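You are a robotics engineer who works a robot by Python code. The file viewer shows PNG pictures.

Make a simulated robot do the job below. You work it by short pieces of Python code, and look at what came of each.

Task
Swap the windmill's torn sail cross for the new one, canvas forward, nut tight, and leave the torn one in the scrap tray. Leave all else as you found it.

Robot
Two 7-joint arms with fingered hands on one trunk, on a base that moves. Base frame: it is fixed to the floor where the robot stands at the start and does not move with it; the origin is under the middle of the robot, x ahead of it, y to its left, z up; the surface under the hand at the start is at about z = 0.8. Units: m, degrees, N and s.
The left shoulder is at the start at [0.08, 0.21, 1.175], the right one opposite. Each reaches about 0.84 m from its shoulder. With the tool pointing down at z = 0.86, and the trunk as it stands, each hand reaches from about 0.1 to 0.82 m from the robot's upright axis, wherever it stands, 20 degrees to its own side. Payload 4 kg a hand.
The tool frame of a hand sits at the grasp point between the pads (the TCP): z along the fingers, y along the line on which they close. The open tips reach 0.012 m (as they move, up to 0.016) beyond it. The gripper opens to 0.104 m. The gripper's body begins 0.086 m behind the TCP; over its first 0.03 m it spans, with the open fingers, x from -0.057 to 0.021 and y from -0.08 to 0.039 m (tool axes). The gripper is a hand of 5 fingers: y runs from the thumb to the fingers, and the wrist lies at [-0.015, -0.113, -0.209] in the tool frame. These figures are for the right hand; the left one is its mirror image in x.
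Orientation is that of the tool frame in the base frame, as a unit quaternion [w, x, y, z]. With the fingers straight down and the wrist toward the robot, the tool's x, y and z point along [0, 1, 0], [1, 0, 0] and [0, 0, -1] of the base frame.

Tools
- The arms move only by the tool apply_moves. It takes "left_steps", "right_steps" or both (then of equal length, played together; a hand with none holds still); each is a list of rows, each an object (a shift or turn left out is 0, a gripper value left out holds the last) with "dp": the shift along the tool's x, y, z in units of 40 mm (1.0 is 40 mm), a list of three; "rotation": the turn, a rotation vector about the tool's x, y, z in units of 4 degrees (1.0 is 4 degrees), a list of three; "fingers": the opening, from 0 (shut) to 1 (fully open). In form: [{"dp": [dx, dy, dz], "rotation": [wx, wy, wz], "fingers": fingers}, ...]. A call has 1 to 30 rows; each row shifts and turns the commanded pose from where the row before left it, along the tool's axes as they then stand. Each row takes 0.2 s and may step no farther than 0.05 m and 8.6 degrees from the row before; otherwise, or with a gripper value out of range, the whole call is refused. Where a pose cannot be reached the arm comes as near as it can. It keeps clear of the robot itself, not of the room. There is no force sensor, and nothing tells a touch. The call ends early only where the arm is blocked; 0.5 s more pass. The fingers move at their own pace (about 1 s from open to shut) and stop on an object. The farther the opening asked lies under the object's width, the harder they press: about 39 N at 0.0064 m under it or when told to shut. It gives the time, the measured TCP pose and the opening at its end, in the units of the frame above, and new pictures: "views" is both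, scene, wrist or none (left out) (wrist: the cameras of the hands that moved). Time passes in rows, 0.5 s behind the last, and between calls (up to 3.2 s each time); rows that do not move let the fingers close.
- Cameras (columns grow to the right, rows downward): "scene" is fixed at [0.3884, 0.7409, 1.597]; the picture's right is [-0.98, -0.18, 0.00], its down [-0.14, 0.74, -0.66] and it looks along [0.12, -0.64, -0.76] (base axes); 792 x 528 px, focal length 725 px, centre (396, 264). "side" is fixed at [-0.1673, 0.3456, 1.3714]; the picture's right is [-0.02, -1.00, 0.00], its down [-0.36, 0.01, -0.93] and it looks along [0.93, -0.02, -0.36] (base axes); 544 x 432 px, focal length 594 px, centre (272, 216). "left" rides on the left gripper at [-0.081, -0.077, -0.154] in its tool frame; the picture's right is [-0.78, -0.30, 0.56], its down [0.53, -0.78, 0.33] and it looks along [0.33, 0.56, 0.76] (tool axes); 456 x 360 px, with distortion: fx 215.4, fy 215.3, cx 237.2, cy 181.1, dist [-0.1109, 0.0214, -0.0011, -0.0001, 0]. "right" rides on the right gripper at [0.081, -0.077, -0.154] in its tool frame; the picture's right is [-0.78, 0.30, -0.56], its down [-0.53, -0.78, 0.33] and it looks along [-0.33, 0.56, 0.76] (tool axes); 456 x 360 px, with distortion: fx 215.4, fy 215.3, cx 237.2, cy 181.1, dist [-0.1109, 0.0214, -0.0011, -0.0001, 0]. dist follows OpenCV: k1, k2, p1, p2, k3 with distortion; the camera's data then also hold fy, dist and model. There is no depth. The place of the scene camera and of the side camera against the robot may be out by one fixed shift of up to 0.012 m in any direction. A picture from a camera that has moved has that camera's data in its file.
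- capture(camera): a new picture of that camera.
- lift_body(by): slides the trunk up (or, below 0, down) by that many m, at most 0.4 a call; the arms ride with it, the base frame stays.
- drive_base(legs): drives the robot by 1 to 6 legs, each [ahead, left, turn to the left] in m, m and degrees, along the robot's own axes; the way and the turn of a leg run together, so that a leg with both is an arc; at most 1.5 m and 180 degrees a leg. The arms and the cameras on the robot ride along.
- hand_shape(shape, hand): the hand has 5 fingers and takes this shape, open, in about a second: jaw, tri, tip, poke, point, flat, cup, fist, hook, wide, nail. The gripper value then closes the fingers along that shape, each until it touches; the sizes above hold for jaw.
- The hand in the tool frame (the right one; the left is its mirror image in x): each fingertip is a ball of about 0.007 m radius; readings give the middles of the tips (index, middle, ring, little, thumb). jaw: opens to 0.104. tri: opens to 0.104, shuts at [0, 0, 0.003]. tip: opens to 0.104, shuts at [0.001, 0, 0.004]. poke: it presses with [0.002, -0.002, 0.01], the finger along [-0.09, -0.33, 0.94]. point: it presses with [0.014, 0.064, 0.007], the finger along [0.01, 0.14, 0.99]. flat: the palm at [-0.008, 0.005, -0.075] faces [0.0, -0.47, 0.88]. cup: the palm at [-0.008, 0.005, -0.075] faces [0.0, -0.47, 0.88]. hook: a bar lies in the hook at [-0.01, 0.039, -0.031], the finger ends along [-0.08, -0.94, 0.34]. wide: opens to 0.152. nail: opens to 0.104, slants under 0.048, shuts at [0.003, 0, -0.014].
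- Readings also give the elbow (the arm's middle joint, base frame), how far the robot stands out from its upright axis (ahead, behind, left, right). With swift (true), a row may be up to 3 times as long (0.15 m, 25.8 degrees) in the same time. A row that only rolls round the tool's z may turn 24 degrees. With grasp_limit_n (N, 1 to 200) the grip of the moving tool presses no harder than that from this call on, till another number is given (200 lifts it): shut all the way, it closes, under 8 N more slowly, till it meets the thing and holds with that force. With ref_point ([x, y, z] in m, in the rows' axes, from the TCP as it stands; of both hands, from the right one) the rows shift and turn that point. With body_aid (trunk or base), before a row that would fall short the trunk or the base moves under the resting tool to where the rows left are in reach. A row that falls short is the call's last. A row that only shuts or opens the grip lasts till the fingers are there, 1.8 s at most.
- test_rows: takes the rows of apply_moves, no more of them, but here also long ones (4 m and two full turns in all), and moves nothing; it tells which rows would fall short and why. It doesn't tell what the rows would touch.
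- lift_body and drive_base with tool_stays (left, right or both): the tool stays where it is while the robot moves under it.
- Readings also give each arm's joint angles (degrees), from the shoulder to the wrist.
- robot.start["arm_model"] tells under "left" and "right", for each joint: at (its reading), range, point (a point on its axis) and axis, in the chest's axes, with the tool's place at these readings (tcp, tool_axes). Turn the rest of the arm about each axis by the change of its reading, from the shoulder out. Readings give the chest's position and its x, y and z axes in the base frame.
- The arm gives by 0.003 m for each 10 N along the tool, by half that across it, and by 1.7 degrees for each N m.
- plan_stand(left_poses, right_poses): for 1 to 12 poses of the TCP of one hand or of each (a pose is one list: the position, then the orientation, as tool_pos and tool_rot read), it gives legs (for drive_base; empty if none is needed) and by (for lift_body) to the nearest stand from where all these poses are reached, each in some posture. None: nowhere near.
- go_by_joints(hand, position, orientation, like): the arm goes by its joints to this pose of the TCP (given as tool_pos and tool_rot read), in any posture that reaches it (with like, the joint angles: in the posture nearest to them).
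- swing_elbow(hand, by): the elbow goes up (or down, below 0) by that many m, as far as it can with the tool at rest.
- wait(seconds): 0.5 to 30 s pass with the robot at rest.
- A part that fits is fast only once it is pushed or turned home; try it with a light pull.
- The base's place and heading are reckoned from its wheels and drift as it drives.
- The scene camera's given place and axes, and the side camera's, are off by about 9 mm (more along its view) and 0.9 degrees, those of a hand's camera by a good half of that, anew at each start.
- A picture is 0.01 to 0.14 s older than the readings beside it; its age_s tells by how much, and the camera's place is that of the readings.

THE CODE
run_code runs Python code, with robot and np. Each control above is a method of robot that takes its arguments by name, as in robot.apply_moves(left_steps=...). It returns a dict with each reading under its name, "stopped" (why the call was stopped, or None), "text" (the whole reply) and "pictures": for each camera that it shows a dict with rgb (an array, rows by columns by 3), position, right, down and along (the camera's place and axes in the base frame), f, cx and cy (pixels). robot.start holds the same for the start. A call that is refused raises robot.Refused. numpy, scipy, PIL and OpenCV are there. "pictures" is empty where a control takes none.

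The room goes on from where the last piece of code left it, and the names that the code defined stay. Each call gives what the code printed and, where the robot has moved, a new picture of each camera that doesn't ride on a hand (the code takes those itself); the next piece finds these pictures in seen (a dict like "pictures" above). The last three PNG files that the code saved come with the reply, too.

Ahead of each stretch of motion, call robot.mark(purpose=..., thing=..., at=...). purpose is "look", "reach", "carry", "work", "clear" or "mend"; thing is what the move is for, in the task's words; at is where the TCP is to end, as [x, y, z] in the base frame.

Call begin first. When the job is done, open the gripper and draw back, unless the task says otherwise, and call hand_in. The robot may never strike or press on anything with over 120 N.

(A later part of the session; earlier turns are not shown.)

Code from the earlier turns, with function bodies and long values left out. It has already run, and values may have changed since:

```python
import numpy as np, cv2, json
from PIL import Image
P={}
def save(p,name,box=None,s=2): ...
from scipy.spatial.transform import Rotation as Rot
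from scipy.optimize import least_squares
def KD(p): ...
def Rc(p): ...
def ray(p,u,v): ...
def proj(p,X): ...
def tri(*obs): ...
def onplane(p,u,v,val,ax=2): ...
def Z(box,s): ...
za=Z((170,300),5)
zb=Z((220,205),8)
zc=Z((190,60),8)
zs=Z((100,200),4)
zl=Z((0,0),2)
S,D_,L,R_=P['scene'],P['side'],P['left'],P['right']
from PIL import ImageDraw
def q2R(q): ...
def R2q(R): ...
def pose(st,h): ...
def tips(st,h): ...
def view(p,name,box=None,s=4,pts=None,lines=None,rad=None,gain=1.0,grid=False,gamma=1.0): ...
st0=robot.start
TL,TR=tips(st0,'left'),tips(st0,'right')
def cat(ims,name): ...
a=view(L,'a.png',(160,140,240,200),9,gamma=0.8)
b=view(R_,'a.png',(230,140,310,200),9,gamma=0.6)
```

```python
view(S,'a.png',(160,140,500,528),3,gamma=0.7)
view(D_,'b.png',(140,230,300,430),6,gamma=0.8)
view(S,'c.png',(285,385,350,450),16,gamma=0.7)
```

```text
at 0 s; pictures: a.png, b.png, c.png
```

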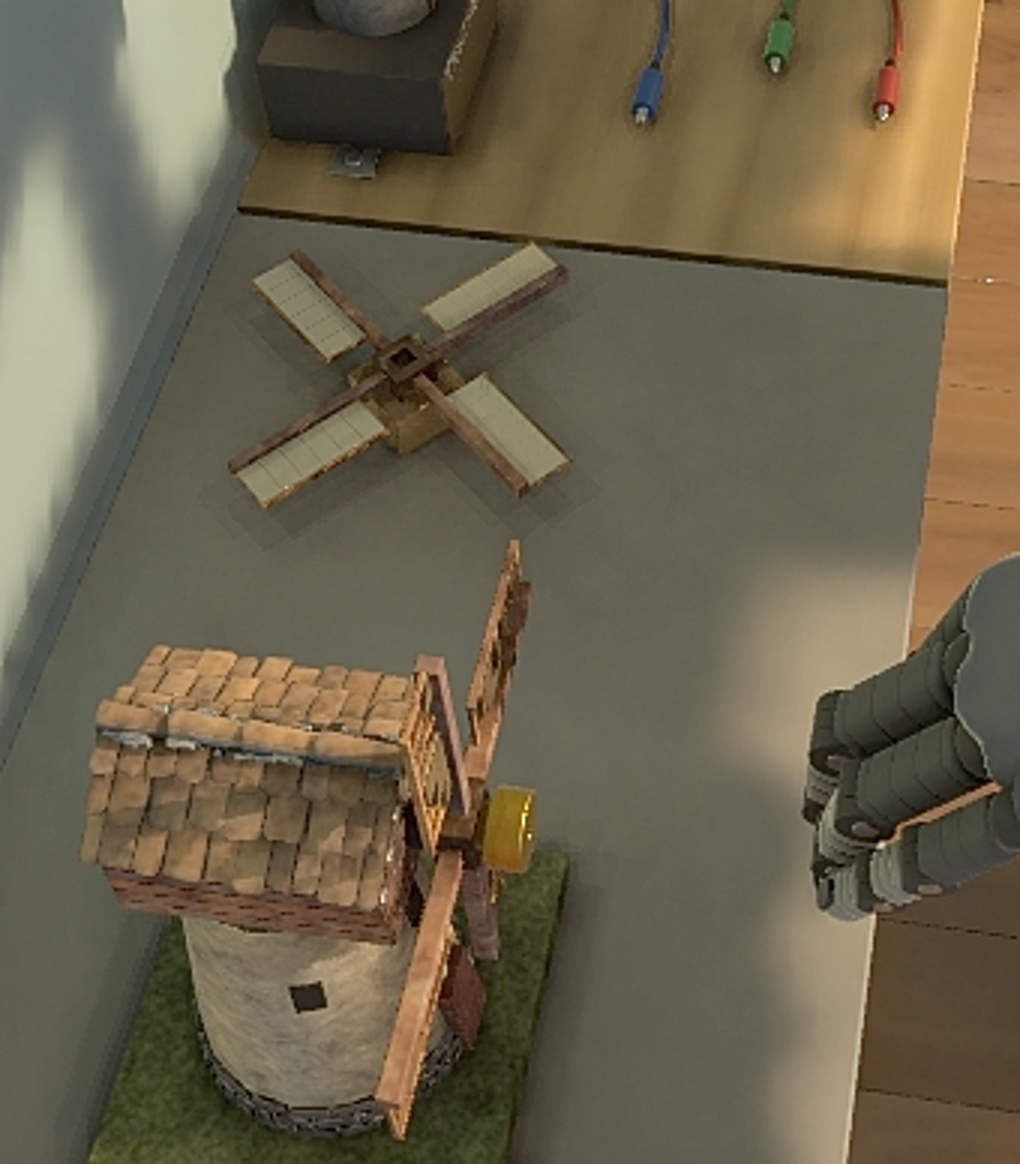

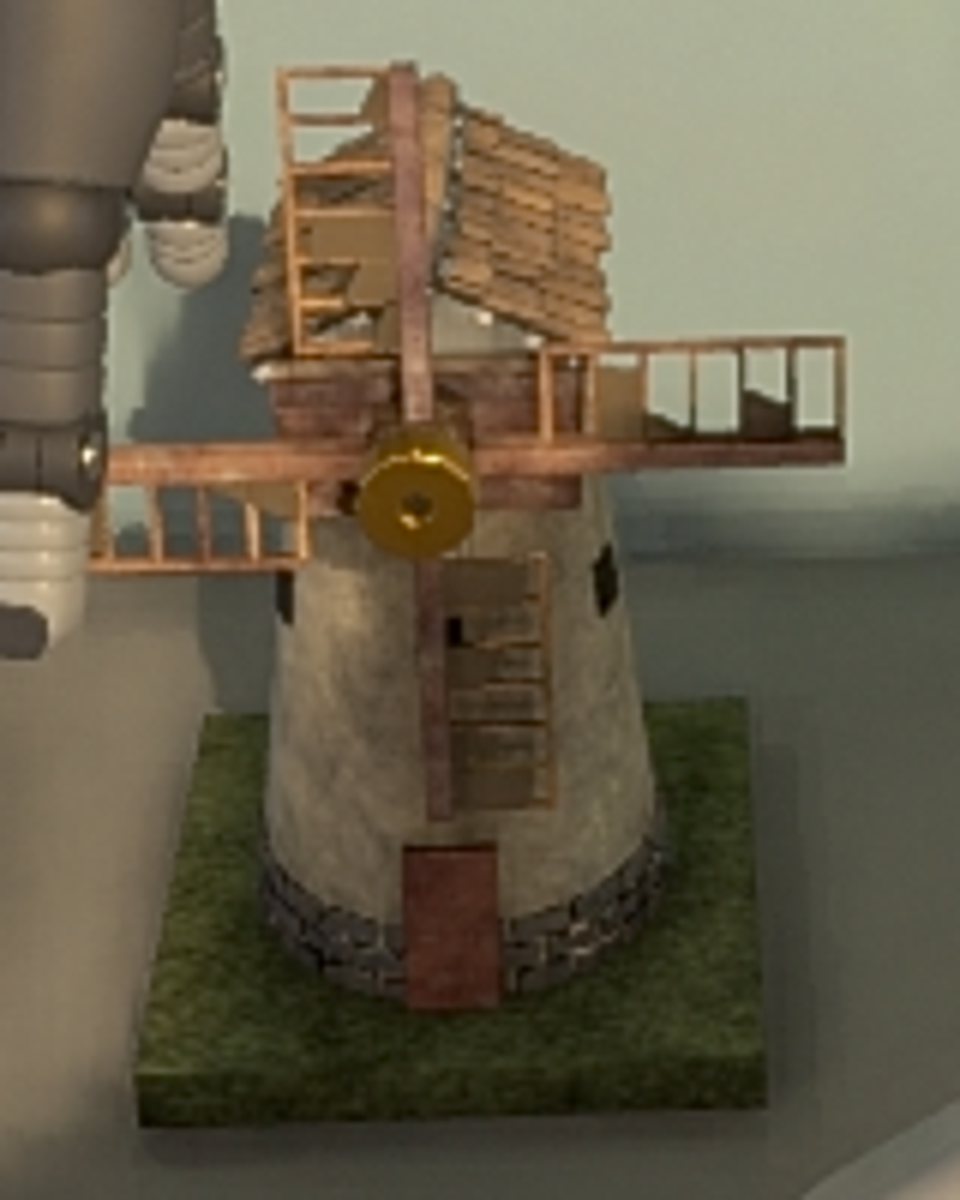

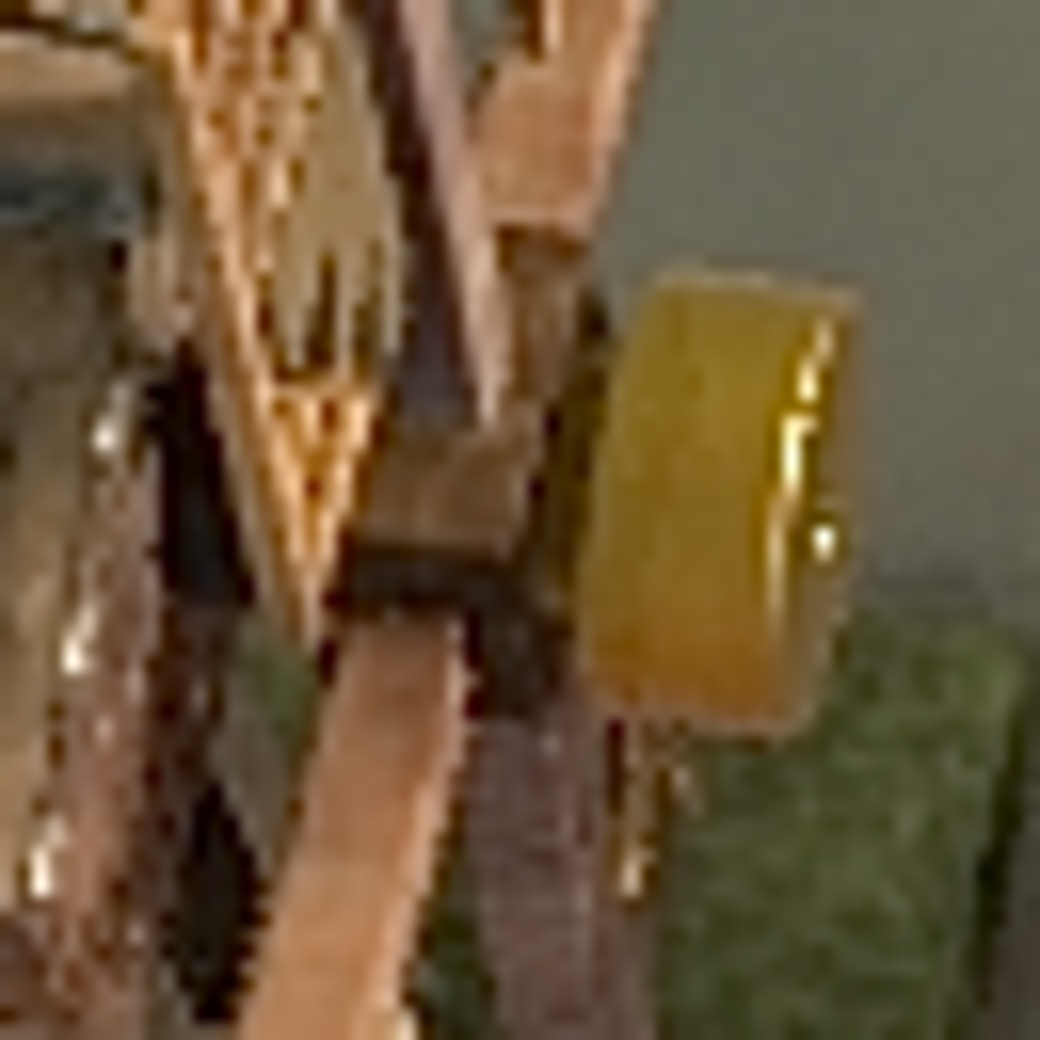

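```python
# views: name -> (camera, picture)
V={'S0':('scene',S),'D0':('side',D_),'L0':('left',L),'R0':('right',R_)}
OBS=[]  # (view, point, u, v, sigma)
KNOWN={}
def ob(v,zf,d,sig=0.6):
    for k,xy in d.items(): OBS.append((v,k,*zf(*xy),sig))
for i,n in enumerate(['ix','mid','ring','lit','th']):
    KNOWN['L0'+n]=TL[i];KNOWN['R0'+n]=TR[i]
ob('S0',Z((360,0),6),{'R0th':(715,505),'R0ix':(110,468)},1.0)
ob('D0',Z((110,230),7),{'L0th':(245,712),'L0ix':(430,292)},1.0)
ob('L0',Z((160,140),9),{'L0ix':(535,257),'L0mid':(428,348),'L0ring':(298,402)},1.0)
ob('L0',Z((160,130),5),{'L0th':(490,838)},1.5)
ob('R0',Z((230,140),9),{'R0ix':(902-720,263)},1.0)
ob('R0',Z((190,130),5),{'R0th':(779-650,790)},1.5)
# new cross canvas corners: A(+x+y), B(+x-y), C(-x-y), E(-x+y); o=outer rail corner, i=inner rail corner
ob('S0',zb,{'Ao':(225,830),'Ai':(555,630),'Bo':(188,233),'Bi':(395,445),'Co':(938,127),'Ci':(642,305),'Eo':(1045,708),'Ei':(812,476),'nh':(597,432)})
zr=Z((110,110),10);zl2=Z((315,10),10);zs2=Z((335,300),10)
ob('R0',zr,{'Ao':(300,135),'Ai':(408,410),'Bo':(878,315),'Bi':(635,362),'Co':(828,845),'Ci':(718,570),'Eo':(172,705),'Ei':(487,625),'nh':(555,482)})
ob('L0',zl2,{'Ao':(118,562),'Ai':(420,507),'Bo':(445,135),'Bi':(437,327),'Co':(1055,192),'Ci':(692,270),'Eo':(670,712),'Ei':(677,455),'nh':(547,362)})
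ob('D0',zs2,{'Ao':(113,303),'Ai':(462,447),'Bi':(632,300),'nh':(697,390)})
# windmill
z1=Z((160,140),3);z2=Z((140,230),6);z3=Z((150,0),4);z4=Z((0,0),4)
ob('S0',za,{'nut':(828,588),'tTo':(620,437),'tRo':(807,100),'tLo':(617,1098),'bFR':(895,625),'tTs':(688,298),'tRs':(835,175)})
ob('D0',z2,{'nut':(416,507),'tTo':(280,70),'tRo':(843,340),'bFR':(765,1060),'bFL':(135,1075),'bBR':(746,698),'tTs':(402,70),'tRs':(843,450),'tTi':(297,352),'tRi':(543,347),'tLi':(307,565),'tBo':(553,805)})
ob('L0',zc,{'nut':(545,620),'tTo':(120,378),'tRo':(825,168),'bFR':(1025,700),'bFL':(590,1000),'bBR':(765,398),'tTs':(228,283),'tRs':(880,272),'tTi':(312,565),'tRi':(540,388),'tLi':(465,688),'tLo':(280,832)},0.8)
ob('R0',z4,{'bFR':(95,580),'bBR':(310,382),'tabB':(880,622),'tabF':(648,1163),'blue':(908,932)},0.8)
ob('S0',z1,{'tabB':(238,208),'tabF':(946,283),'blue':(641,120)},0.8)
ob('L0',z3,{'tabB':(915,42)},0.8)
CAL={c:np.zeros(6) for c in ['scene','side','left','right']}
def cor(p,cam,cal=None):
    c=(cal or CAL)[cam];R=Rc(p);q=dict(p)
    q['position']=np.array(p['position'])+R@c[:3]
    R2=R@Rot.from_rotvec(c[3:]).as_matrix()
    q['right'],q['down'],q['along']=R2.T
    return q
PTS={}
def BA(extra=None,verbose=True):
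    names=sorted({o[1] for o in OBS if o[1] not in KNOWN})
    names=[n for n in names if len([o for o in OBS if o[1]==n])>=2]
    for n in names:
        if n not in PTS: PTS[n]=tri(*[(cor(V[o[0]][1],V[o[0]][0]),o[2],o[3]) for o in OBS if o[1]==n])[0]
    cams=list(CAL)
    x0=np.concatenate([CAL[c] for c in cams]+[PTS[n] for n in names])
    use=[o for o in OBS if o[1] in KNOWN or o[1] in names]
    vs=sorted({o[0] for o in use})
    byv={v:[o for o in use if o[0]==v] for v in vs}
    def f(x,ret=False):
        cal={c:x[6*i:6*i+6] for i,c in enumerate(cams)}
        pt=dict(KNOWN);pt.update({n:x[24+3*i:27+3*i] for i,n in enumerate(names)})
        r=[];rep=[]
        for v in vs:
            q=cor(V[v][1],V[v][0],cal)
            uv=proj(q,[pt[o[1]] for o in byv[v]])
            e=uv-np.array([o[2:4] for o in byv[v]])
            r.append((e/np.array([o[4] for o in byv[v]])[:,None]).ravel())
            if ret: rep+=[(v,o[1],ee) for o,ee in zip(byv[v],e)]
        for c in cams:
            s=(0.008,0.012) if c in('scene','side') else (0.004,0.008)
            r.append(cal[c][:3]/s[0]);r.append(cal[c][3:]/s[1])
        if extra: r.append(np.array(extra(pt)))
        if ret: return cal,pt,rep
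        return np.concatenate(r)
    so=least_squares(f,x0,loss='soft_l1',f_scale=2,x_scale=0.01)
    cal,pt,rep=f(so.x,True)
    CAL.update(cal);PTS.update({n:pt[n] for n in names})
    C=np.linalg.inv(so.jac.T@so.jac);sd=np.sqrt(np.diag(C))
    if verbose:
        for c in cams: print(c,CAL[c][:3]*1000,np.degrees(CAL[c][3:]))
        for i,n in enumerate(names): print(n,PTS[n],(sd[24+3*i:27+3*i]*1000).round(1))
        print('rms',np.sqrt(np.mean([e@e for _,_,e in rep])),[(v,n,e.round(1)) for v,n,e in rep if e@e>2.5])
def ex0(pt):
    r=[(pt[k+'o'][2]-pt['Ao'][2])/0.001 for k in 'BCE']+[(pt[k+'i'][2]-pt['Ao'][2])/0.001 for k in 'ABCE']
    r+=[(pt[k][2]-pt['bFR'][2])/0.001 for k in ['bFL','bBR']]
    r+=[(pt['tabB'][2]-pt['tabF'][2])/0.001]
    return r
BA(ex0)
```

```text
scene [-4.6756 -1.186  -8.5331] [-0.3514 -0.6165  0.5173]
side [ 0.0072 -9.5632  5.3842] [ 0.0612 -0.2582  0.0338]
left [3.0425 0.6425 7.0958] [0.1206 0.8238 0.4318]
right [-1.4609 -0.283  -5.7952] [-0.1874 -0.1794 -0.0318]
Ai [0.661  0.1584 0.8331] [2.6 1.8 3.4]
Ao [0.7036 0.2104 0.8338] [2.9 1.7 3.3]
Bi [0.7014 0.1231 0.8342] [2.8 2.  3.4]
Bo [0.7536 0.0813 0.8342] [3.2 2.4 3.5]
Ci [0.6674 0.0827 0.8339] [2.6 2.2 3.4]
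Co [0.6246 0.0307 0.8338] [2.3 2.4 3.5]
Ei [0.6263 0.1181 0.834 ] [2.3 2.  3.4]
Eo [0.5745 0.1609 0.8334] [2.  1.7 3.4]
bBR [0.6871 0.3492 0.8139] [3.5 1.6 3.6]
bFL [0.5335 0.4941 0.8134] [3.  1.8 3.5]
bFR [0.5367 0.3437 0.8136] [2.2 1.4 3.4]
blue [ 0.5972 -0.0958  0.8038] [3.2 5.7 7.1]
nh [0.6627 0.1216 0.8424] [2.6 2.1 3.4]
nut [0.5216 0.42   0.9746] [2.  0.9 2. ]
tLi [0.5436 0.448  0.9469] [5.3 1.5 4.1]
tLo [0.5429 0.5113 0.9393] [2.4 1.6 3. ]
tRi [0.5516 0.3932 0.998 ] [5.8 1.1 3.9]
tRo [0.5468 0.3258 1.0017] [1.8 1.  1.8]
tRs [0.5428 0.3259 0.9758] [1.8 1.  2. ]
tTi [0.5484 0.4488 0.9993] [6.3 1.7 4.1]
tTo [0.5437 0.4475 1.0695] [2.1 0.9 1.6]
tTs [0.5387 0.4205 1.0723] [2.  0.8 1.5]
tabB [0.791  0.0029 0.8002] [4.3 3.7 4.9]
tabF [ 0.423  -0.0072  0.8003] [1.9 3.1 4.9]
rms 0.7143245446558775 [('L0', 'L0th', array([-1.6, -1.9])), ('L0', 'tTi', array([ 2.2, -0.5])), ('L0', 'tLo', array([-0. ,  2.9]))]
at 0 s; pictures: none, as the robot has not moved
```

```python
Lc=cor(L,'left');Dc=cor(D_,'side');Sc=cor(S,'scene');Rcc=cor(R_,'right')
for n,xy in {'trayFR':(418,875),'trayFL':(255,1000),'trayBR':(255,612),'trayBL':(58,805)}.items():
    print(n,onplane(Lc,*z3(*xy),0.82),onplane(Lc,*z3(*xy),0.83))
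for xy in [(560,940),(1130,585),(350,1060)]: print('edge',onplane(Lc,*z3(*xy),0.80))
for xy in [(1140,1180),(1175,980)]: print('base',onplane(Lc,*z3(*xy),0.2))
view(D_,'a.png',(0,320,140,432),6,gamma=0.8)
AM=robot.start['arm_model']
CH0=np.array(st0['chest position']);CA0=np.array(st0['chest axes']).T
def fk(h,q,full=False):
    m=AM[h];R=np.eye(3);t=np.zeros(3);pts=[];axs=[]
    for i in range(7):
        a=np.array(m['axis'][i]);a=a/np.linalg.norm(a);p=np.array(m['point'][i])
        pts.append(R@p+t);axs.append(R@a)
        th=np.radians(q[i]-m['at'][i]);Kx=np.array([[0,-a[2],a[1]],[a[2],0,-a[0]],[-a[1],a[0],0]])
        Ri=np.eye(3)+np.sin(th)*Kx+(1-np.cos(th))*Kx@Kx
        t=R@(p-Ri@p)+t;R=R@Ri
    P_=R@np.array(m['tcp'])+t;RR=R@np.array(m['tool_axes']).T
    return (P_,RR,np.array(pts),np.array(axs)) if full else (P_,RR)
def ik(h,p,R,q0,chest=np.array([0,0,1.175]),yaw=0,it=60,w=0.05):
    Rz=Rot.from_euler('z',yaw,degrees=True).as_matrix()
    pc=Rz.T@(np.array(p)-chest);Rt=Rz.T@R
    rg=np.array(AM[h]['range']);mid=rg.mean(1);hw=(rg[:,1]-rg[:,0])/2
    q=np.array(q0,float)
    for k in range(it):
        P_,RR,pts,axs=fk(h,q,True)
        e=np.r_[pc-P_,0.2*Rot.from_matrix(Rt@RR.T).as_rotvec()]
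        J=np.vstack([np.cross(axs,P_-pts).T,0.2*axs.T])
        Ji=J.T@np.linalg.inv(J@J.T+1e-4*np.eye(6))
        g=-((q-mid)/hw)**5*w*(k<it-10)
        dq=Ji@e+(np.eye(7)-Ji@J)@g
        dq*=min(1,0.3/(np.abs(dq).max()+1e-9))
        q=np.clip(q+np.degrees(dq),rg[:,0],rg[:,1])
    P_,RR,pts,axs=fk(h,q,True)
    err=np.linalg.norm(np.r_[pc-P_,0.2*Rot.from_matrix(Rt@RR.T).as_rotvec()])
    return q,err,pts@Rz.T+chest
for h in ['left','right']:
    print(h,fk(h,AM[h]['at'],True)[2]+CH0)
```

```text
trayFR [0.4696 0.5431 0.82  ] [0.4651 0.5391 0.83  ]
trayFL [0.4535 0.6736 0.82  ] [0.4494 0.6664 0.83  ]
trayBR [0.7166 0.5848 0.82  ] [0.7062 0.5798 0.83  ]
trayBL [0.6834 0.8127 0.82  ] [0.6739 0.8022 0.83  ]
edge [0.4044 0.4902 0.8   ]
edge [0.4138 0.1773 0.8   ]
edge [0.3999 0.6344 0.8   ]
base [0.1204 0.2605 0.2   ]
base [0.2527 0.134  0.2   ]
left [[0.0789 0.21   1.2455]
 [0.0791 0.2101 1.1755]
 [0.0892 0.2919 1.1393]
 [0.1025 0.4768 1.0387]
 [0.1418 0.4604 1.127 ]
 [0.236  0.4659 1.3079]
 [0.2783 0.466  1.2521]]
right [[ 0.0789 -0.21    1.2449]
 [ 0.0791 -0.2099  1.1749]
 [ 0.1689 -0.2072  1.1687]
 [ 0.378  -0.2171  1.1427]
 [ 0.3632 -0.1391  1.2004]
 [ 0.3743  0.0265  1.319 ]
 [ 0.4166  0.0266  1.2632]]
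at 0 s; pictures: a.png
```

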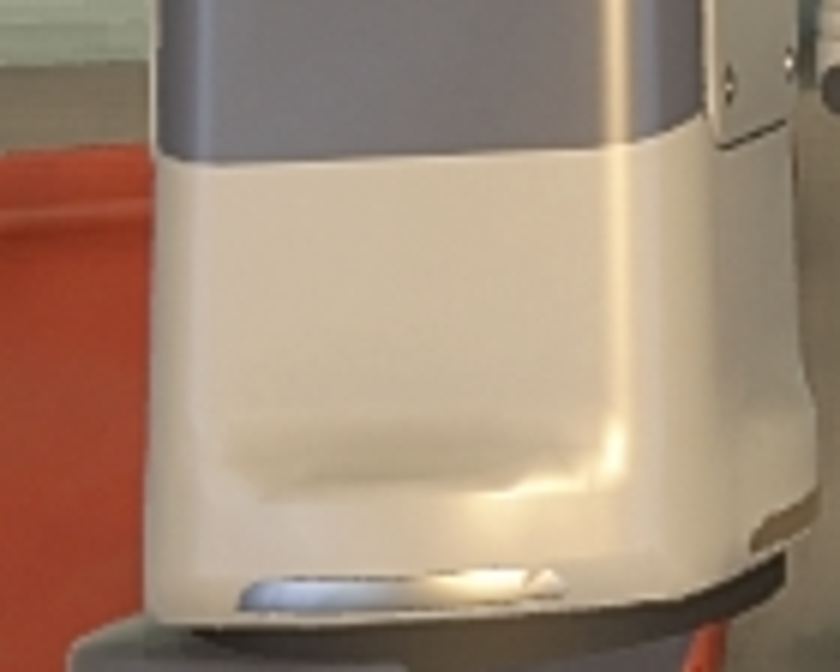

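```python
YAW=1.7
AX=np.array([np.cos(np.radians(YAW)),np.sin(np.radians(YAW)),0])
def frame(z,y):
    z=np.array(z,float);z/=np.linalg.norm(z);y=np.array(y,float);y=y-z*(y@z);y/=np.linalg.norm(y)
    return np.array([np.cross(y,z),y,z]).T
def Rn(phi,ax=None):
    ax=AX if ax is None else ax
    return Rot.from_rotvec(ax*np.radians(phi)).as_matrix()@frame(ax,[0,0,-1])
NUT=np.array([0.5216,0.42,0.9746])
def sweep(h,chest,yaw=0,phi0=0,q0=None,step=15,pr=True):
    q0=q0 if q0 is not None else ([0,30,0,90,0,0,0])
    q,e,pts=ik(h,NUT+0.003*AX,Rn(phi0),q0,np.array(chest),yaw,it=150)
    out={phi0:(q,e,pts)}
    for sgn in(1,-1):
        qq=q
        for k in range(1,24):
            ph=phi0+sgn*k*step
            qq,e,pts=ik(h,NUT+0.003*AX,Rn(ph),qq,np.array(chest),yaw,it=30)
            if e>0.002:break
            out[ph]=(qq,e,pts)
    ks=sorted(out)
    print(h,chest,'range',ks[0],ks[-1])
    if pr:
        for k in ks[::2]: print('  ',k,out[k][0].round(0),'elbow',out[k][2][3].round(2),round(out[k][1],4))
    return out
o=sweep('left',[0,0,1.175],phi0=90)
o=sweep('right',[0,0.3,1.175],phi0=-90)
```

```text
left [0, 0, 1.175] range -90 375
   -90 [  28.   95.  141.   79.  -53. -115.  124.] elbow [0.35 0.34 1.22] 0.0017
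   -60 [  13.   94.  124.   89.  -45. -111.  108.] elbow [0.37 0.26 1.21] 0.0
   -30 [  -1.   91.  112.  100.  -37. -100.   93.] elbow [0.38 0.18 1.19] 0.0
   0 [-15.  86. 107. 109. -27. -84.  76.] elbow [0.36 0.11 1.16] 0.0
   30 [-28.  80. 110. 113. -11. -63.  54.] elbow [0.33 0.05 1.13] 0.0
   60 [-41.  66. 113. 111.  16. -43.  29.] elbow [0.28 0.01 1.06] 0.0
   90 [-57.  35. 108. 104.  51. -17.   6.] elbow [0.16 0.05 0.93] 0.0
   120 [-86.   6. 117.  94.   7.  17.  52.] elbow [0.06 0.17 0.88] 0.0
   150 [-73.  -6. 100.  83.  -1.  37.  45.] elbow [0.05 0.23 0.88] 0.0
   180 [-80. -23.  98.  75.   1.  52.  27.] elbow [0.04 0.32 0.9 ] 0.0
   210 [-83. -36.  96.  71.  -5.  59.  14.] elbow [0.04 0.38 0.93] 0.0
   240 [-83. -45.  95.  72. -19.  60.   3.] elbow [0.03 0.42 0.96] 0.0
   270 [-82. -51.  97.  79. -38.  56.  -2.] elbow [0.03 0.44 0.99] 0.0
   300 [-81. -54.  99.  89. -65.  52.  -1.] elbow [0.02 0.44 1.  ] 0.0
   330 [-82. -54. 101. 100. -98.  52.   4.] elbow [0.03 0.44 1.  ] 0.0
   360 [ -85.  -50.   99.  109. -132.   56.    7.] elbow [0.04 0.43 0.98] 0.0
right [0, 0.3, 1.175] range -435 45
   -435 [ -47.   49.  -36.   48.  -54. -107. -166.] elbow [0.23 0.24 0.97] 0.0
   -405 [ -46.   47.  -29.   61.  -46. -103. -150.] elbow [0.23 0.23 0.96] 0.0
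   -375 [ -44.   41.  -21.   76.  -37.  -94. -136.] elbow [0.21 0.21 0.94] 0.0
   -345 [ -44.   34.  -12.   89.  -28.  -79. -123.] elbow [0.19 0.19 0.91] 0.0
   -315 [ -44.   24.   -4.   97.  -18.  -59. -110.] elbow [0.15 0.16 0.89] 0.0
   -285 [-46.  15.   4.  98.  -8. -33. -96.] elbow [0.12 0.13 0.88] 0.0
   -255 [-61.  11.  22.  92.  -5.  -3. -77.] elbow [0.09 0.12 0.88] 0.0
   -225 [-77.  13.  40.  81.   7.  25. -69.] elbow [0.08 0.14 0.88] 0.0
   -195 [-82.  22.  49.  66.  10.  50. -52.] elbow [0.08 0.19 0.89] 0.0
   -165 [-83.  34.  57.  52.  12.  68. -33.] elbow [0.08 0.25 0.92] 0.0
   -135 [-82.  45.  63.  43.  18.  79. -14.] elbow [0.09 0.3  0.96] 0.0
   -105 [-83.  54.  69.  41.  27.  81.   4.] elbow [0.09 0.33 0.99] 0.0
   -75 [-87.  60.  73.  48.  40.  74.  18.] elbow [0.07 0.35 1.02] 0.0
   -45 [-91.  64.  75.  61.  58.  62.  25.] elbow [0.05 0.35 1.04] 0.0
   -15 [-96.  67.  80.  76.  80.  49.  26.] elbow [0.03 0.36 1.05] 0.0
   15 [-98.  71.  89.  89. 113.  37.  14.] elbow [0.02 0.37 1.08] 0.0
   45 [-98.  60.  87.  97. 157.  40.   9.] elbow [0.02 0.34 1.02] 0.0
at 0 s; pictures: none, as the robot has not moved
```

```python
def rows_between(p0,R0,p1,R1,n=1,g=None):
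    rows=[];rv=Rot.from_matrix(R0.T@R1).as_rotvec();R=R0.copy()
    for i in range(n):
        r={'dp':list(R.T@(p1-p0)/n/0.04),'rotation':list(np.degrees(rv)/n/4)}
        if g is not None:r['fingers']=g
        rows.append(r);R=R@Rot.from_rotvec(rv/n).as_matrix()
    return rows
def PQ(p,R): return list(map(float,p))+list(map(float,R2q(R)))
def down(ydeg): return frame([0,0,-1],[np.cos(np.radians(ydeg)),np.sin(np.radians(ydeg)),0])
HUB=NUT+0.021*AX
lp=[PQ(NUT,Rn(f)) for f in (-60,0,60,120,180,240)]
rp=[PQ(HUB,Rn(45)),PQ([0.57,0.68,0.825],down(50)),PQ([0.663,0.122,0.838],down(5))]
print(Rn(90),Rn(45))
r=robot.plan_stand(left_poses=lp,right_poses=rp);print(r['text'])
p0,R0=pose(st0,'left')
rows=rows_between(p0,R0,NUT-0.06*AX,Rn(-90),4)+[{'rotation':[0,0,-7.5]}]*10
r=robot.test_rows(left_steps=rows);print(r)
rows=rows_between(p0,R0,NUT-0.06*AX,Rn(-90),4)+[{'rotation':[0,0,7.5]}]*10
r=robot.test_rows(left_steps=rows);print(r)
```

```text
[[ 0.     -0.0297  0.9996]
 [-0.      0.9996  0.0297]
 [-1.     -0.     -0.    ]] [[ 0.021  -0.021   0.9996]
 [-0.7068  0.7068  0.0297]
 [-0.7071 -0.7071 -0.    ]]
legs: [[0.15, 0.45, 0.0]]
by: 0.0
{'stopped': None, 'text': 'left hand would fall short: row 12, 13, 14 (row 12: joint 5 at its end (1 is at the shoulder); short by 0.001 m and 23.0 degrees; another posture of the arm reaches the last pose; with body_aid the robot looks for a place from which the rows are in reach)\nleft fingertips at the last pose, as now bent (base frame): [[0.465, 0.394, 0.923], [0.466, 0.378, 0.93], [0.463, 0.363, 0.938], [0.444, 0.351, 0.948], [0.462, 0.447, 1.027]]', 'left hand would fall short': 'row 12, 13, 14 (row 12: joint 5 at its end (1 is at the shoulder); short by 0.001 m and 23.0 degrees; another posture of the arm reaches the last pose; with body_aid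 the robot looks for a place from which the rows are in reach)', 'left fingertips at the last pose, as now bent (base frame)': [[0.465, 0.394, 0.923], [0.466, 0.378, 0.93], [0.463, 0.363, 0.938], [0.444, 0.351, 0.948], [0.462, 0.447, 1.027]], 'pictures': {}}
{'stopped': None, 'text': 'left hand would fall short: row 5, 6, 7, 8, 9, 12, 13, 14 (row 5: joint 7 at its end (1 is at the shoulder); short by 0.001 m and 8.0 degrees; another posture of the arm reaches the last pose; with body_aid the robot looks for a place from which the rows are in reach)\nleft fingertips at the last pose, as now bent (base frame): [[0.465, 0.383, 1.023], [0.466, 0.397, 1.032], [0.461, 0.411, 1.042], [0.442, 0.425, 1.047], [0.462, 0.447, 0.925]]', 'left hand would fall short': 'row 5, 6, 7, 8, 9, 12, 13, 14 (row 5: joint 7 at its end (1 is at the shoulder); short by 0.001 m and 8.0 degrees; another posture of the arm reaches the last pose; with body_aid the robot looks for a place from which the rows are in reach)', 'left fingertips at the last pose, as now bent (base frame)': [[0.465, 0.383, 1.023], [0.466, 0.397, 1.032], [0.461, 0.411, 1.042], [0.442, 0.425, 1.047], [0.462, 0.447, 0.925]], 'pictures': {}}
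at 0 s; pictures: scene, side
```

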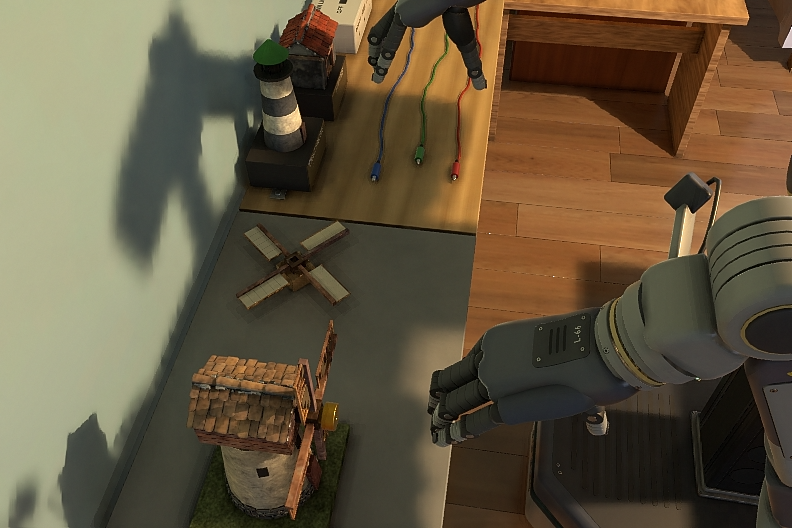

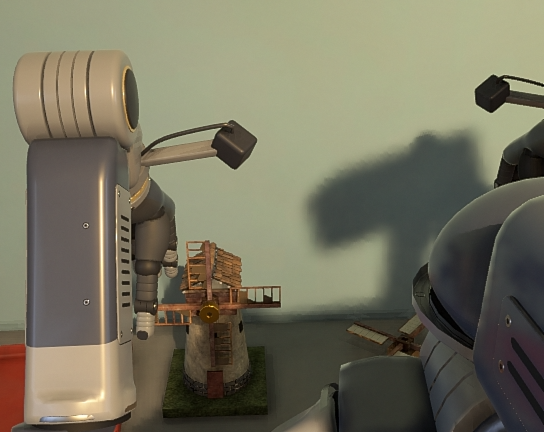

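```python
def virt(stand,p,R):
    x,y,th,dz=stand;Rz=Rot.from_euler('z',th,degrees=True).as_matrix()
    return Rz.T@(np.array(p,float)-np.array([x,y,dz])),Rz.T@R
def short(r,h):
    return r.get(h+' hand would fall short',None)
def test_roll(stand,phi0=180):
    p0,R0=pose(st0,'left');res=[]
    p1,R1=virt(stand,NUT,Rn(phi0))
    for sg in(1,-1):
        rows=rows_between(p0,R0,p1,R1,6)+[{'rotation':[0,0,sg*15/4]}]*16
        s=short(robot.test_rows(left_steps=rows),'left')
        if s is None: res.append((phi0+sg*240,''))
        else:
            k=int(s.split('row ')[1].split(',')[0].split(' ')[0]);res.append((phi0+sg*15*(k-7),s.split('(',1)[1][:90]))
    return res
for stand in [(0,0,0,0),(0,0.27,35,0),(0,0.35,20,0),(0.03,0.3,25,0),(0,0.43,0,0),(0,0.2,50,0),(0,0.27,35,0.1),(0,0.27,35,-0.1)]:
    print(stand,*test_roll(stand),sep='\n    ')
```

```text
(0, 0, 0, 0)
    (285, 'row 14: joint 7 at its end (1 is at the shoulder); short by 0.001 m and 7.0 degrees; anoth')
    (60, 'row 15: joint 5 at its end (1 is at the shoulder); short by 0.001 m and 10.0 degrees; anot')
(0, 0.27, 35, 0)
    (165, 'row 6: joint 1, 3, 5 at its end (1 is at the shoulder); short by 0.066 m and 9.0 degrees; ')
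    (195, 'row 6: joint 1, 3, 5 at its end (1 is at the shoulder); short by 0.066 m and 9.0 degrees; ')
(0, 0.35, 20, 0)
    (120, "row 3: the arm would meet the robot's body; short by 0.067 m and 10.0 degrees; another pos")
    (240, "row 3: the arm would meet the robot's body; short by 0.067 m and 10.0 degrees; another pos")
(0.03, 0.3, 25, 0)
    (120, "row 3: the arm would meet the robot's body; short by 0.047 m and 7.0 degrees; another post")
    (240, "row 3: the arm would meet the robot's body; short by 0.047 m and 7.0 degrees; another post")
(0, 0.43, 0, 0)
    (120, "row 3: the arm would meet the robot's body; short by 0.053 m and 10.0 degrees; another pos")
    (240, "row 3: the arm would meet the robot's body; short by 0.053 m and 10.0 degrees; another pos")
(0, 0.2, 50, 0)
    (150, 'row 5: joint 1 at its end (1 is at the shoulder); short by 0.057 m and 8.0 degrees; anothe')
    (210, 'row 5: joint 1 at its end (1 is at the shoulder); short by 0.057 m and 8.0 degrees; anothe')
(0, 0.27, 35, 0.1)
    (180, 'row 7: joint 1, 7 at its end (1 is at the shoulder); short by 0.002 m and 8.0 degrees; ano')
    (75, 'row 14: joint 2, 5 at its end (1 is at the shoulder); short by 0.0 m and 3.0 degrees; anot')
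(0, 0.27, 35, -0.1)
    (120, "row 3: the arm would meet the robot's body; short by 0.057 m and 8.0 degrees; the last pos")
    (240, "row 3: the arm would meet the robot's body; short by 0.057 m and 8.0 degrees; the last pos")
at 0 s; pictures: scene, side
```

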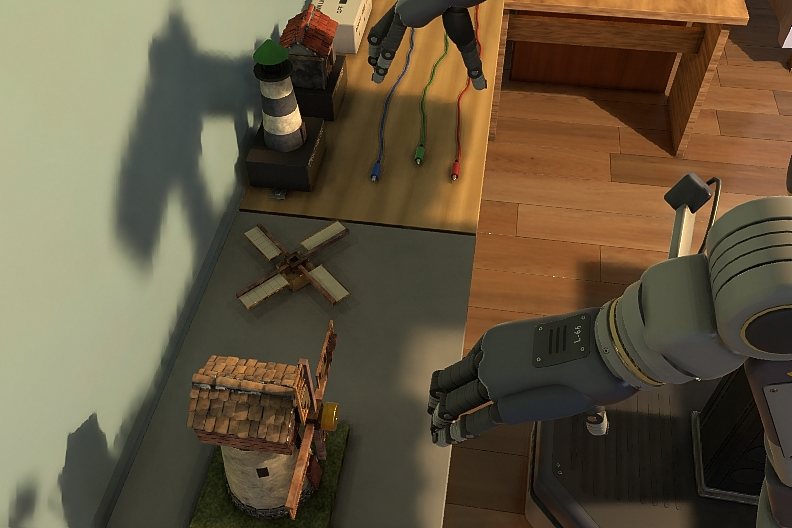

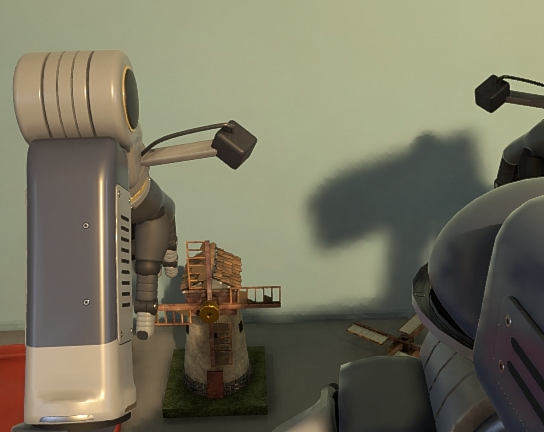

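```python
for h in ['left','right']:
    for q in [[0,0,0,0,0,0,0],[0,0,0,90,0,0,0]]:
        P_,RR,pts,axs=fk(h,q,True)
        print(h,q,'\n',pts[[1,3,5]].round(3),P_,'\n',axs.round(2),'\n',RR.round(2))
```

```text
left [0, 0, 0, 0, 0, 0, 0] 
 [[ 0.077  0.208  0.001]
 [ 0.058  0.209 -0.299]
 [ 0.079  0.209 -0.599]] [ 0.0437  0.1944 -0.8348] 
 [[-0. -0.  1.]
 [ 0. -1. -0.]
 [-0. -0.  1.]
 [ 0. -1. -0.]
 [-0. -0.  1.]
 [ 0. -1. -0.]
 [-0. -0.  1.]] 
 [[-0.   0.8 -0.6]
 [ 1.   0.   0. ]
 [ 0.  -0.6 -0.8]]
left [0, 0, 0, 90, 0, 0, 0] 
 [[ 0.077  0.208  0.001]
 [ 0.058  0.209 -0.299]
 [ 0.358  0.209 -0.279]] [ 0.5933  0.1937 -0.3136] 
 [[-0. -0.  1.]
 [ 0. -1. -0.]
 [-0. -0.  1.]
 [ 0. -1. -0.]
 [-1. -0. -0.]
 [ 0. -1. -0.]
 [-1. -0. -0.]] 
 [[-0.   0.6  0.8]
 [ 1.  -0.   0. ]
 [ 0.   0.8 -0.6]]
right [0, 0, 0, 0, 0, 0, 0] 
 [[ 0.077 -0.212 -0.   ]
 [ 0.058 -0.211 -0.3  ]
 [ 0.079 -0.211 -0.6  ]] [ 0.0439 -0.1956 -0.8355] 
 [[ 0.  0. -1.]
 [-0. -1. -0.]
 [ 0.  0. -1.]
 [-0. -1. -0.]
 [ 0.  0. -1.]
 [-0. -1. -0.]
 [ 0.  0. -1.]] 
 [[ 0.   0.8 -0.6]
 [ 1.   0.   0. ]
 [ 0.  -0.6 -0.8]]
right [0, 0, 0, 90, 0, 0, 0] 
 [[ 0.077 -0.212 -0.   ]
 [ 0.058 -0.211 -0.3  ]
 [ 0.358 -0.211 -0.279]] [ 0.5934 -0.1964 -0.3141] 
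 [[ 0.  0. -1.]
 [-0. -1. -0.]
 [ 0.  0. -1.]
 [-0. -1. -0.]
 [ 1. -0.  0.]
 [-0. -1. -0.]
 [ 1. -0.  0.]] 
 [[ 0.   0.6  0.8]
 [ 1.  -0.   0. ]
 [ 0.   0.8 -0.6]]
at 0 s; pictures: none, as the robot has not moved
```

```python
def ike(h,p,R,q0,stand,out=25,it=80):
    # IK with the elbow 'out' degrees from straight down, away from the body
    p,R=virt(stand,p,R);pc=p-np.array([0.0018,0.0019,1.175])
    rg=np.array(AM[h]['range']);sg=1 if h=='left' else -1
    def f(q):
        P_,RR,pts,axs=fk(h,q,True)
        s,e,w=pts[1],pts[3],pts[5];n=(w-s)/np.linalg.norm(w-s)
        d=np.array([0,0,-1.]);d-=n*(d@n);d/=np.linalg.norm(d);o=np.cross(n,d)*sg
        sw=np.arctan2((e-s)@o,(e-s)@d)
        return np.r_[pc-P_,0.2*Rot.from_matrix(R@RR.T).as_rotvec(),0.02*(sw-np.radians(out))]
    so=least_squares(f,np.clip(q0,rg[:,0]+.1,rg[:,1]-.1),bounds=(rg[:,0],rg[:,1]),max_nfev=it)
    pts=fk(h,so.x,True)[2]
    return so.x,np.linalg.norm(so.fun[:6]),pts[3]+[0,0,1.175+stand[3]]
TRAY=np.array([0.575,0.68,0.825]);NEW=np.array([0.663,0.122,0.84])
for stand in [(0,0.29,35,0),(0.02,0.33,25,0),(0.0,0.33,30,0),(0.02,0.25,45,0)]:
    print(stand)
    q=np.array([30,30,-30,90,0,50,0.])
    for ph in (180,240,300,330):
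        q,e,el=ike('left',NUT,Rn(ph),q,stand,25);print('  L',ph,q.round(),round(e,4),el.round(2))
        if ph==180:q1=q
    q=q1
    for ph in (120,60,30):
        q,e,el=ike('left',NUT,Rn(ph),q,stand,25);print('  L',ph,q.round(),round(e,4),el.round(2))
    for n,p,R,q in [('hub119',HUB,Rn(119),[0,30,-30,100,0,50,0]),('hub29',HUB,Rn(29),[0,30,-30,100,0,-50,60]),('hub209',HUB,Rn(209),[0,30,-30,100,0,50,0]),('tray',TRAY,down(60),[0,60,-30,40,0,-50,0]),('new',NEW,down(21),[0,60,-30,40,0,-50,0])]:
        q,e,el=ike('right',p,R,np.array(q,float),stand,40);print('  R',n,q.round(),round(e,4),el.round(2))
```

```text
(0, 0.29, 35, 0)
  L 180 [-15.  24. -51.  63.  46.  54. -33.] 0.0 [0.19 0.19 0.9 ]
  L 240 [  6.  25. -56.  78. -28.  23. -14.] 0.0 [0.19 0.24 0.9 ]
  L 300 [  -1.   32.  -48.   92.   43.  -41. -131.] 0.0 [0.23 0.22 0.91]
  L 330 [ -11.   36.  -44.   93.   19.  -60. -135.] 0.0 [0.24 0.19 0.92]
  L 120 [-37.  31. -43.  62.  91.  76. -15.] 0.0 [0.2  0.14 0.91]
  L 60 [-38.  37. -41.  76. 134.  84.   8.] 0.0 [0.22 0.11 0.93]
  L 30 [-32.  39. -40.  84. 155.  82.  21.] 0.0 [0.23 0.13 0.93]
  R hub119 [ -89.  -32.   53.  108.   87.   44. -134.] 0.0 [ 0.06 -0.38  0.93]
  R hub29 [ 46.  37. -83. 118. -11. -89. -87.] 0.0 [ 0.19 -0.35  0.94]
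  R hub209 [ 29.  28. -88.  76.  89. 109. -53.] 0.0 [ 0.19 -0.3   0.91]
  R tray [ -1.  61. -45.  38.  37. -53.   2.] 0.0 [ 0.33 -0.22  1.02]
  R new [ 89.  44. -63.  87.  45. -69.  -8.] 0.0 [ 0.06 -0.41  0.95]
(0.02, 0.33, 25, 0)
  L 180 [  2.  19. -68.  73.  54.  59. -46.] 0.0 [0.17 0.23 0.89]
  L 240 [ 32.  19. -80.  91.  -8.  16. -36.] 0.0 [0.15 0.28 0.89]
  L 300 [  15.   26.  -62.  104.   26.  -42. -116.] 0.0 [0.19 0.26 0.9 ]
  L 330 [  -2.   31.  -52.  104.    8.  -65. -124.] 0.0 [0.22 0.22 0.91]
  L 120 [-30.  27. -50.  69.  93.  86. -20.] 0.0 [0.19 0.16 0.9 ]
  L 60 [-34.  34. -44.  82. 131.  94.  10.] 0.0 [0.21 0.13 0.92]
  L 30 [-27.  35. -45.  91. 151.  92.  26.] 0.0 [0.23 0.15 0.92]
  R hub119 [ -95.  -32.   52.  108.   85.   41. -132.] 0.0 [ 0.08 -0.38  0.93]
  R hub29 [ 88. -63. -79. 120. -26. -45. 172.] 0.0088 [0.05 0.06 1.04]
  R hub209 [ 23.  28. -90.  77.  88. 108. -53.] 0.0 [ 0.2  -0.28  0.91]
  R tray [ -9.  60. -46.  40.  37. -54.   2.] 0.0 [ 0.33 -0.18  1.02]
  R new [ 79.  44. -62.  85.  46. -69. -10.] 0.0 [ 0.1  -0.41  0.95]
(0.0, 0.33, 30, 0)
  L 180 [-15.  23. -53.  65.  52.  57. -41.] 0.0 [0.19 0.2  0.9 ]
  L 240 [ 10.  23. -63.  82. -13.  17. -30.] 0.0 [0.18 0.25 0.9 ]
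  L 300 [   1.   30.  -52.   96.   31.  -41. -120.] 0.0 [0.22 0.23 0.91]
  L 330 [ -12.   35.  -46.   96.   11.  -62. -127.] 0.0 [0.24 0.19 0.92]
  L 120 [-39.  32. -42.  60.  92.  82. -17.] 0.0 [0.2  0.13 0.91]
  L 60 [-41.  38. -40.  74. 132.  89.  10.] 0.0 [0.22 0.11 0.93]
  L 30 [-34.  39. -40.  83. 152.  87.  25.] 0.0 [0.23 0.12 0.93]
  R hub119 [ -85.  -32.   50.  109.   82.   38. -128.] 0.0 [ 0.05 -0.38  0.93]
  R hub29 [ 49.  37. -86. 121.  -9. -85. -90.] 0.0 [ 0.18 -0.36  0.93]
  R hub209 [ 34.  27. -93.  79.  88. 106. -52.] 0.0 [ 0.18 -0.31  0.91]
  R tray [ -2.  59. -46.  42.  38. -55.   1.] 0.0 [ 0.33 -0.22  1.01]
  R new [ 84.  45. -60.  82.  47. -69. -13.] 0.0 [ 0.08 -0.42  0.96]
(0.02, 0.25, 45, 0)
  L 180 [-20.  26. -48.  61.  38.  51. -23.] 0.0 [0.19 0.18 0.9 ]
  L 240 [ -3.  28. -50.  73. -36.  31.  -4.] 0.0 [0.21 0.22 0.9 ]
  L 300 [  -7.   34.  -45.   87. -125.   43.   37.] 0.0 [0.24 0.2  0.92]
  L 330 [ -15.   37.  -42.   90. -153.   58.   36.] 0.0 [0.25 0.18 0.93]
  L 120 [-38.  30. -44.  63.  90.  69. -13.] 0.0 [0.2  0.13 0.91]
  L 60 [-39.  36. -42.  77. 136.  77.   5.] 0.0 [0.21 0.11 0.93]
  L 30 [-34.  38. -41.  84. 159.  77.  16.] 0.0 [0.23 0.12 0.93]
  R hub119 [ -82.  -34.   45.  111.   89.   54. -138.] 0.0 [ 0.04 -0.39  0.93]
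  R hub29 [ 51.  37. -87. 121. -15. -96. -83.] 0.0 [ 0.17 -0.36  0.93]
  R hub209 [ 36.  27. -91.  78.  88. 115. -57.] 0.0 [ 0.18 -0.31  0.91]
  R tray [  9.  58. -47.  46.  32. -56.  10.] 0.0 [ 0.32 -0.26  1.  ]
  R new [107.  40. -68.  96.  43. -72.  -6.] 0.0001 [ 0.01 -0.38  0.94]
at 0 s; pictures: none, as the robot has not moved
```

```python
for xy in [(200,650),(215,715),(222,625),(290,535),(365,585),(300,590),(585,545),(450,715),(700,715)]:
    print(xy,onplane(Lc,*zl(*xy),0.0))
STAND=(0.0,0.35,22,0)
qL0=np.array(st0['left_joint angles']);qR0=np.array(st0['right_joint angles'])
PRE=NUT-0.10*AX
def jpath(h,qa,qb,stand,n=8):
    x,y,th,dz=stand;Rz=Rot.from_euler('z',th,degrees=True).as_matrix()
    for t in np.linspace(0,1,n+1):
        P_,RR,pts,_=fk(h,qa+(qb-qa)*t,True);o=np.array([x,y,1.175+dz])
        print('  ',(Rz@P_+o).round(3),'z',(Rz@RR[:,2]).round(2),'wrist',(Rz@pts[5]+o).round(2),'elbow',(Rz@pts[3]+o).round(2))
for stand in [(0,0,0,0),STAND]:
  for ph in (210,240):
    for sw in (15,35):
        q,e,el=ike('left',PRE,Rn(ph),np.array([50,20,-50,100,0,50,0.]),stand,sw);print(stand,ph,sw,q.round(),round(e,4),el.round(2))
  jpath('left',qL0,q,stand)
```

```text
(200, 650) [0.6734 2.8825 0.    ]
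(215, 715) [0.365  2.7551 0.    ]
(222, 625) [0.7386 2.659  0.    ]
(290, 535) [0.969  2.0494 0.    ]
(365, 585) [0.6177 1.6401 0.    ]
(300, 590) [0.7175 2.0221 0.    ]
(585, 545) [0.4357 0.7856 0.    ]
(450, 715) [0.1398 1.3982 0.    ]
(700, 715) [-0.0212  0.6946  0.    ]
(0, 0, 0, 0) 210 15 [107.   5. -47.  84. -54.  82.  47.] 0.0005 [0.06 0.22 0.88]
(0, 0, 0, 0) 210 35 [107.   6. -47.  84. -54.  82.  47.] 0.0016 [0.06 0.22 0.88]
(0, 0, 0, 0) 240 15 [107.  15. -50.  86. -61.  87.  30.] 0.0 [0.04 0.27 0.88]
(0, 0, 0, 0) 240 35 [107.  16. -50.  85. -61.  87.  29.] 0.0012 [0.04 0.27 0.88]
   [0.348 0.449 1.099] z [ 0.  0. -1.] wrist [0.23 0.46 1.31] elbow [0.1  0.47 1.04]
   [0.41  0.536 1.112] z [ 0.33  0.09 -0.94] wrist [0.24 0.49 1.27] elbow [0.08 0.46 1.01]
   [0.422 0.633 1.134] z [ 0.52  0.35 -0.78] wrist [0.23 0.52 1.22] elbow [0.07 0.44 0.98]
   [0.4   0.702 1.161] z [ 0.57  0.63 -0.53] wrist [0.23 0.54 1.18] elbow [0.06 0.42 0.96]
   [0.377 0.721 1.184] z [ 0.55  0.8  -0.24] wrist [0.22 0.55 1.13] elbow [0.05 0.39 0.94]
   [0.377 0.69  1.187] z [0.58 0.81 0.03] wrist [0.22 0.55 1.08] elbow [0.04 0.36 0.92]
   [0.401 0.62  1.152] z [0.72 0.67 0.2 ] wrist [0.21 0.55 1.03] elbow [0.04 0.33 0.9 ]
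   [0.425 0.524 1.076] z [0.9  0.39 0.18] wrist [0.21 0.54 0.98] elbow [0.04 0.3  0.89]
   [0.42  0.416 0.975] z [1.   0.03 0.  ] wrist [0.21 0.52 0.93] elbow [0.04 0.27 0.88]
(0.0, 0.35, 22, 0) 210 15 [-100.  -13.   44.   95.   31.   39.  -61.] 0.0 [0.08 0.29 0.89]
(0.0, 0.35, 22, 0) 210 35 [-107.  -15.   48.   95.   36.   40.  -64.] 0.0008 [0.09 0.3  0.89]
(0.0, 0.35, 22, 0) 240 15 [-88. -15.  41. 106.  -7.  14. -47.] 0.0 [0.06 0.3  0.89]
(0.0, 0.35, 22, 0) 240 35 [-107.  -22.   52.  106.   31.   16.  -79.] 0.0005 [0.1  0.33 0.9 ]
   [0.155 0.897 1.099] z [ 0.  0. -1.] wrist [0.04 0.87 1.31] elbow [-0.08  0.83  1.04]
   [0.308 0.85  1.121] z [ 0.39 -0.01 -0.92] wrist [0.12 0.86 1.27] elbow [0.02 0.81 0.99]
   [0.417 0.772 1.134] z [ 0.64 -0.13 -0.75] wrist [0.2  0.82 1.22] elbow [0.1  0.74 0.95]
   [0.485 0.687 1.119] z [ 0.76 -0.22 -0.61] wrist [0.26 0.76 1.16] elbow [0.12 0.65 0.91]
   [0.517 0.603 1.072] z [ 0.81 -0.23 -0.55] wrist [0.29 0.68 1.09] elbow [0.09 0.59 0.89]
   [0.513 0.529 1.007] z [ 0.82 -0.15 -0.55] wrist [0.29 0.6  1.03] elbow [0.03 0.56 0.88]
   [0.484 0.479 0.954] z [ 0.86 -0.03 -0.52] wrist [0.26 0.55 0.98] elbow [-0.02  0.57  0.88]
   [0.45  0.449 0.938] z [ 0.94  0.07 -0.34] wrist [0.22 0.52 0.94] elbow [-0.05  0.63  0.88]
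   [0.42  0.415 0.975] z [1.   0.03 0.  ] wrist [0.21 0.51 0.93] elbow [-0.03  0.69  0.9 ]
at 0 s; pictures: none, as the robot has not moved
```

```python
CAMT={}
for h,p in(('left',L),('right',R_)):
    t,R=pose(st0,h);CAMT[h]=(R.T@(p['position']-t),R.T@Rc(p),p)
def vcam(h,t,R):
    a,B,p=CAMT[h];q=dict(p);q['position']=t+R@a;q['right'],q['down'],q['along']=(R@B).T;return cor(q,h)
Ry=lambda d:Rot.from_euler('y',d,degrees=True).as_matrix()
Rz=lambda d:Rot.from_euler('z',d,degrees=True).as_matrix()
Rx=lambda d:Rot.from_euler('x',d,degrees=True).as_matrix()
def chain(poses,ns):
    rows=[]
    for (a,b),n in zip(zip(poses[:-1],poses[1:]),ns): rows+=rows_between(*a,*b,n)
    return rows
pr,Rr=pose(st0,'right')
for W in [(np.array([0.50,0.06,1.02]),Ry(-15)@down(45)),(np.array([0.52,0.07,1.02]),Ry(-30)@down(55)),(np.array([0.52,0.08,1.02]),Ry(-45)@down(60))]:
    c=vcam('right',*W);print(c['position'],proj(c,[NUT,NEW]).round())
    seq=[(pr,Rr),W]+[virt(np.array(STAND)*t,*W) for t in(0.25,0.5,0.75,1)]
    vs=lambda p,R:virt(STAND,p,R)
    seq+=[vs(HUB-0.09*AX,Rn(119)),vs(HUB,Rn(119)),vs(HUB-0.07*AX,Rn(119)),vs(np.array([0.47,0.6,0.96]),Ry(-45)@down(60)),vs(TRAY,down(60)),vs(np.array([0.45,0.55,1.0]),down(50)),vs(np.array([0.43,0.25,1.0]),down(30)),vs(NEW+[0,0,0.08],down(21)),vs(NEW,down(21))]
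    print(short(robot.test_rows(right_steps=chain(seq,[2,1,1,1,1,4,1,1,3,2,2,2,2,1])),'right'))
    print(ike('right',*W,np.array([60,40,-60,90,40,-70,0.]),STAND,40))
```

```text
[0.3481 0.0629 1.1417] [[143.  -9.]
 [210. 196.]]
row 10, 11, 12, 13, 14, 15, 16, 17, 18, 19, 20, 21, 22, 23, 24 (row 10: joint 7 at its end (1 is at the shoulder); short by 0.051 m and 10.0 degrees; another posture of the arm reaches the last pose; with body_aid the robot looks for a place from which the rows are in reach)
(array([105.2919,  55.4595, -51.2206, 109.3378,  84.2585, -88.9831, -37.6647]), np.float64(2.4384820113136356e-11), array([-0.0007, -0.439 ,  0.994 ]))
[0.3428 0.0528 1.0989] [[167.  -3.]
 [180. 213.]]
row 10, 11, 12, 13, 14, 15, 16, 17, 18, 19, 20, 21, 22, 23, 24 (row 10: joint 7 at its end (1 is at the shoulder); short by 0.051 m and 9.0 degrees; another posture of the arm reaches the last pose; with body_aid the robot looks for a place from which the rows are in reach)
(array([107.    ,  48.0026, -51.5981, 110.9014,  85.0879, -82.1375, -57.3175]), np.float64(0.0002956699802541198), array([-0.    , -0.4122,  0.9645]))
[0.3298 0.0529 1.0517] [[181.   2.]
 [150. 221.]]
row 6, 7, 8, 9, 16, 17, 18, 19, 20, 21, 22, 23, 24 (row 6: the arm would meet the robot's body; short by 0.129 m and 5.0 degrees; another posture of the arm reaches the last pose; with body_aid the robot looks for a place from which the rows are in reach)
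(array([107.    ,  32.4717, -44.9108, 115.4882,  82.635 , -82.5521, -76.5174]), np.float64(0.0008966960912234005), array([ 0.0208, -0.3499,  0.9139]))
at 0 s; pictures: scene, side
```

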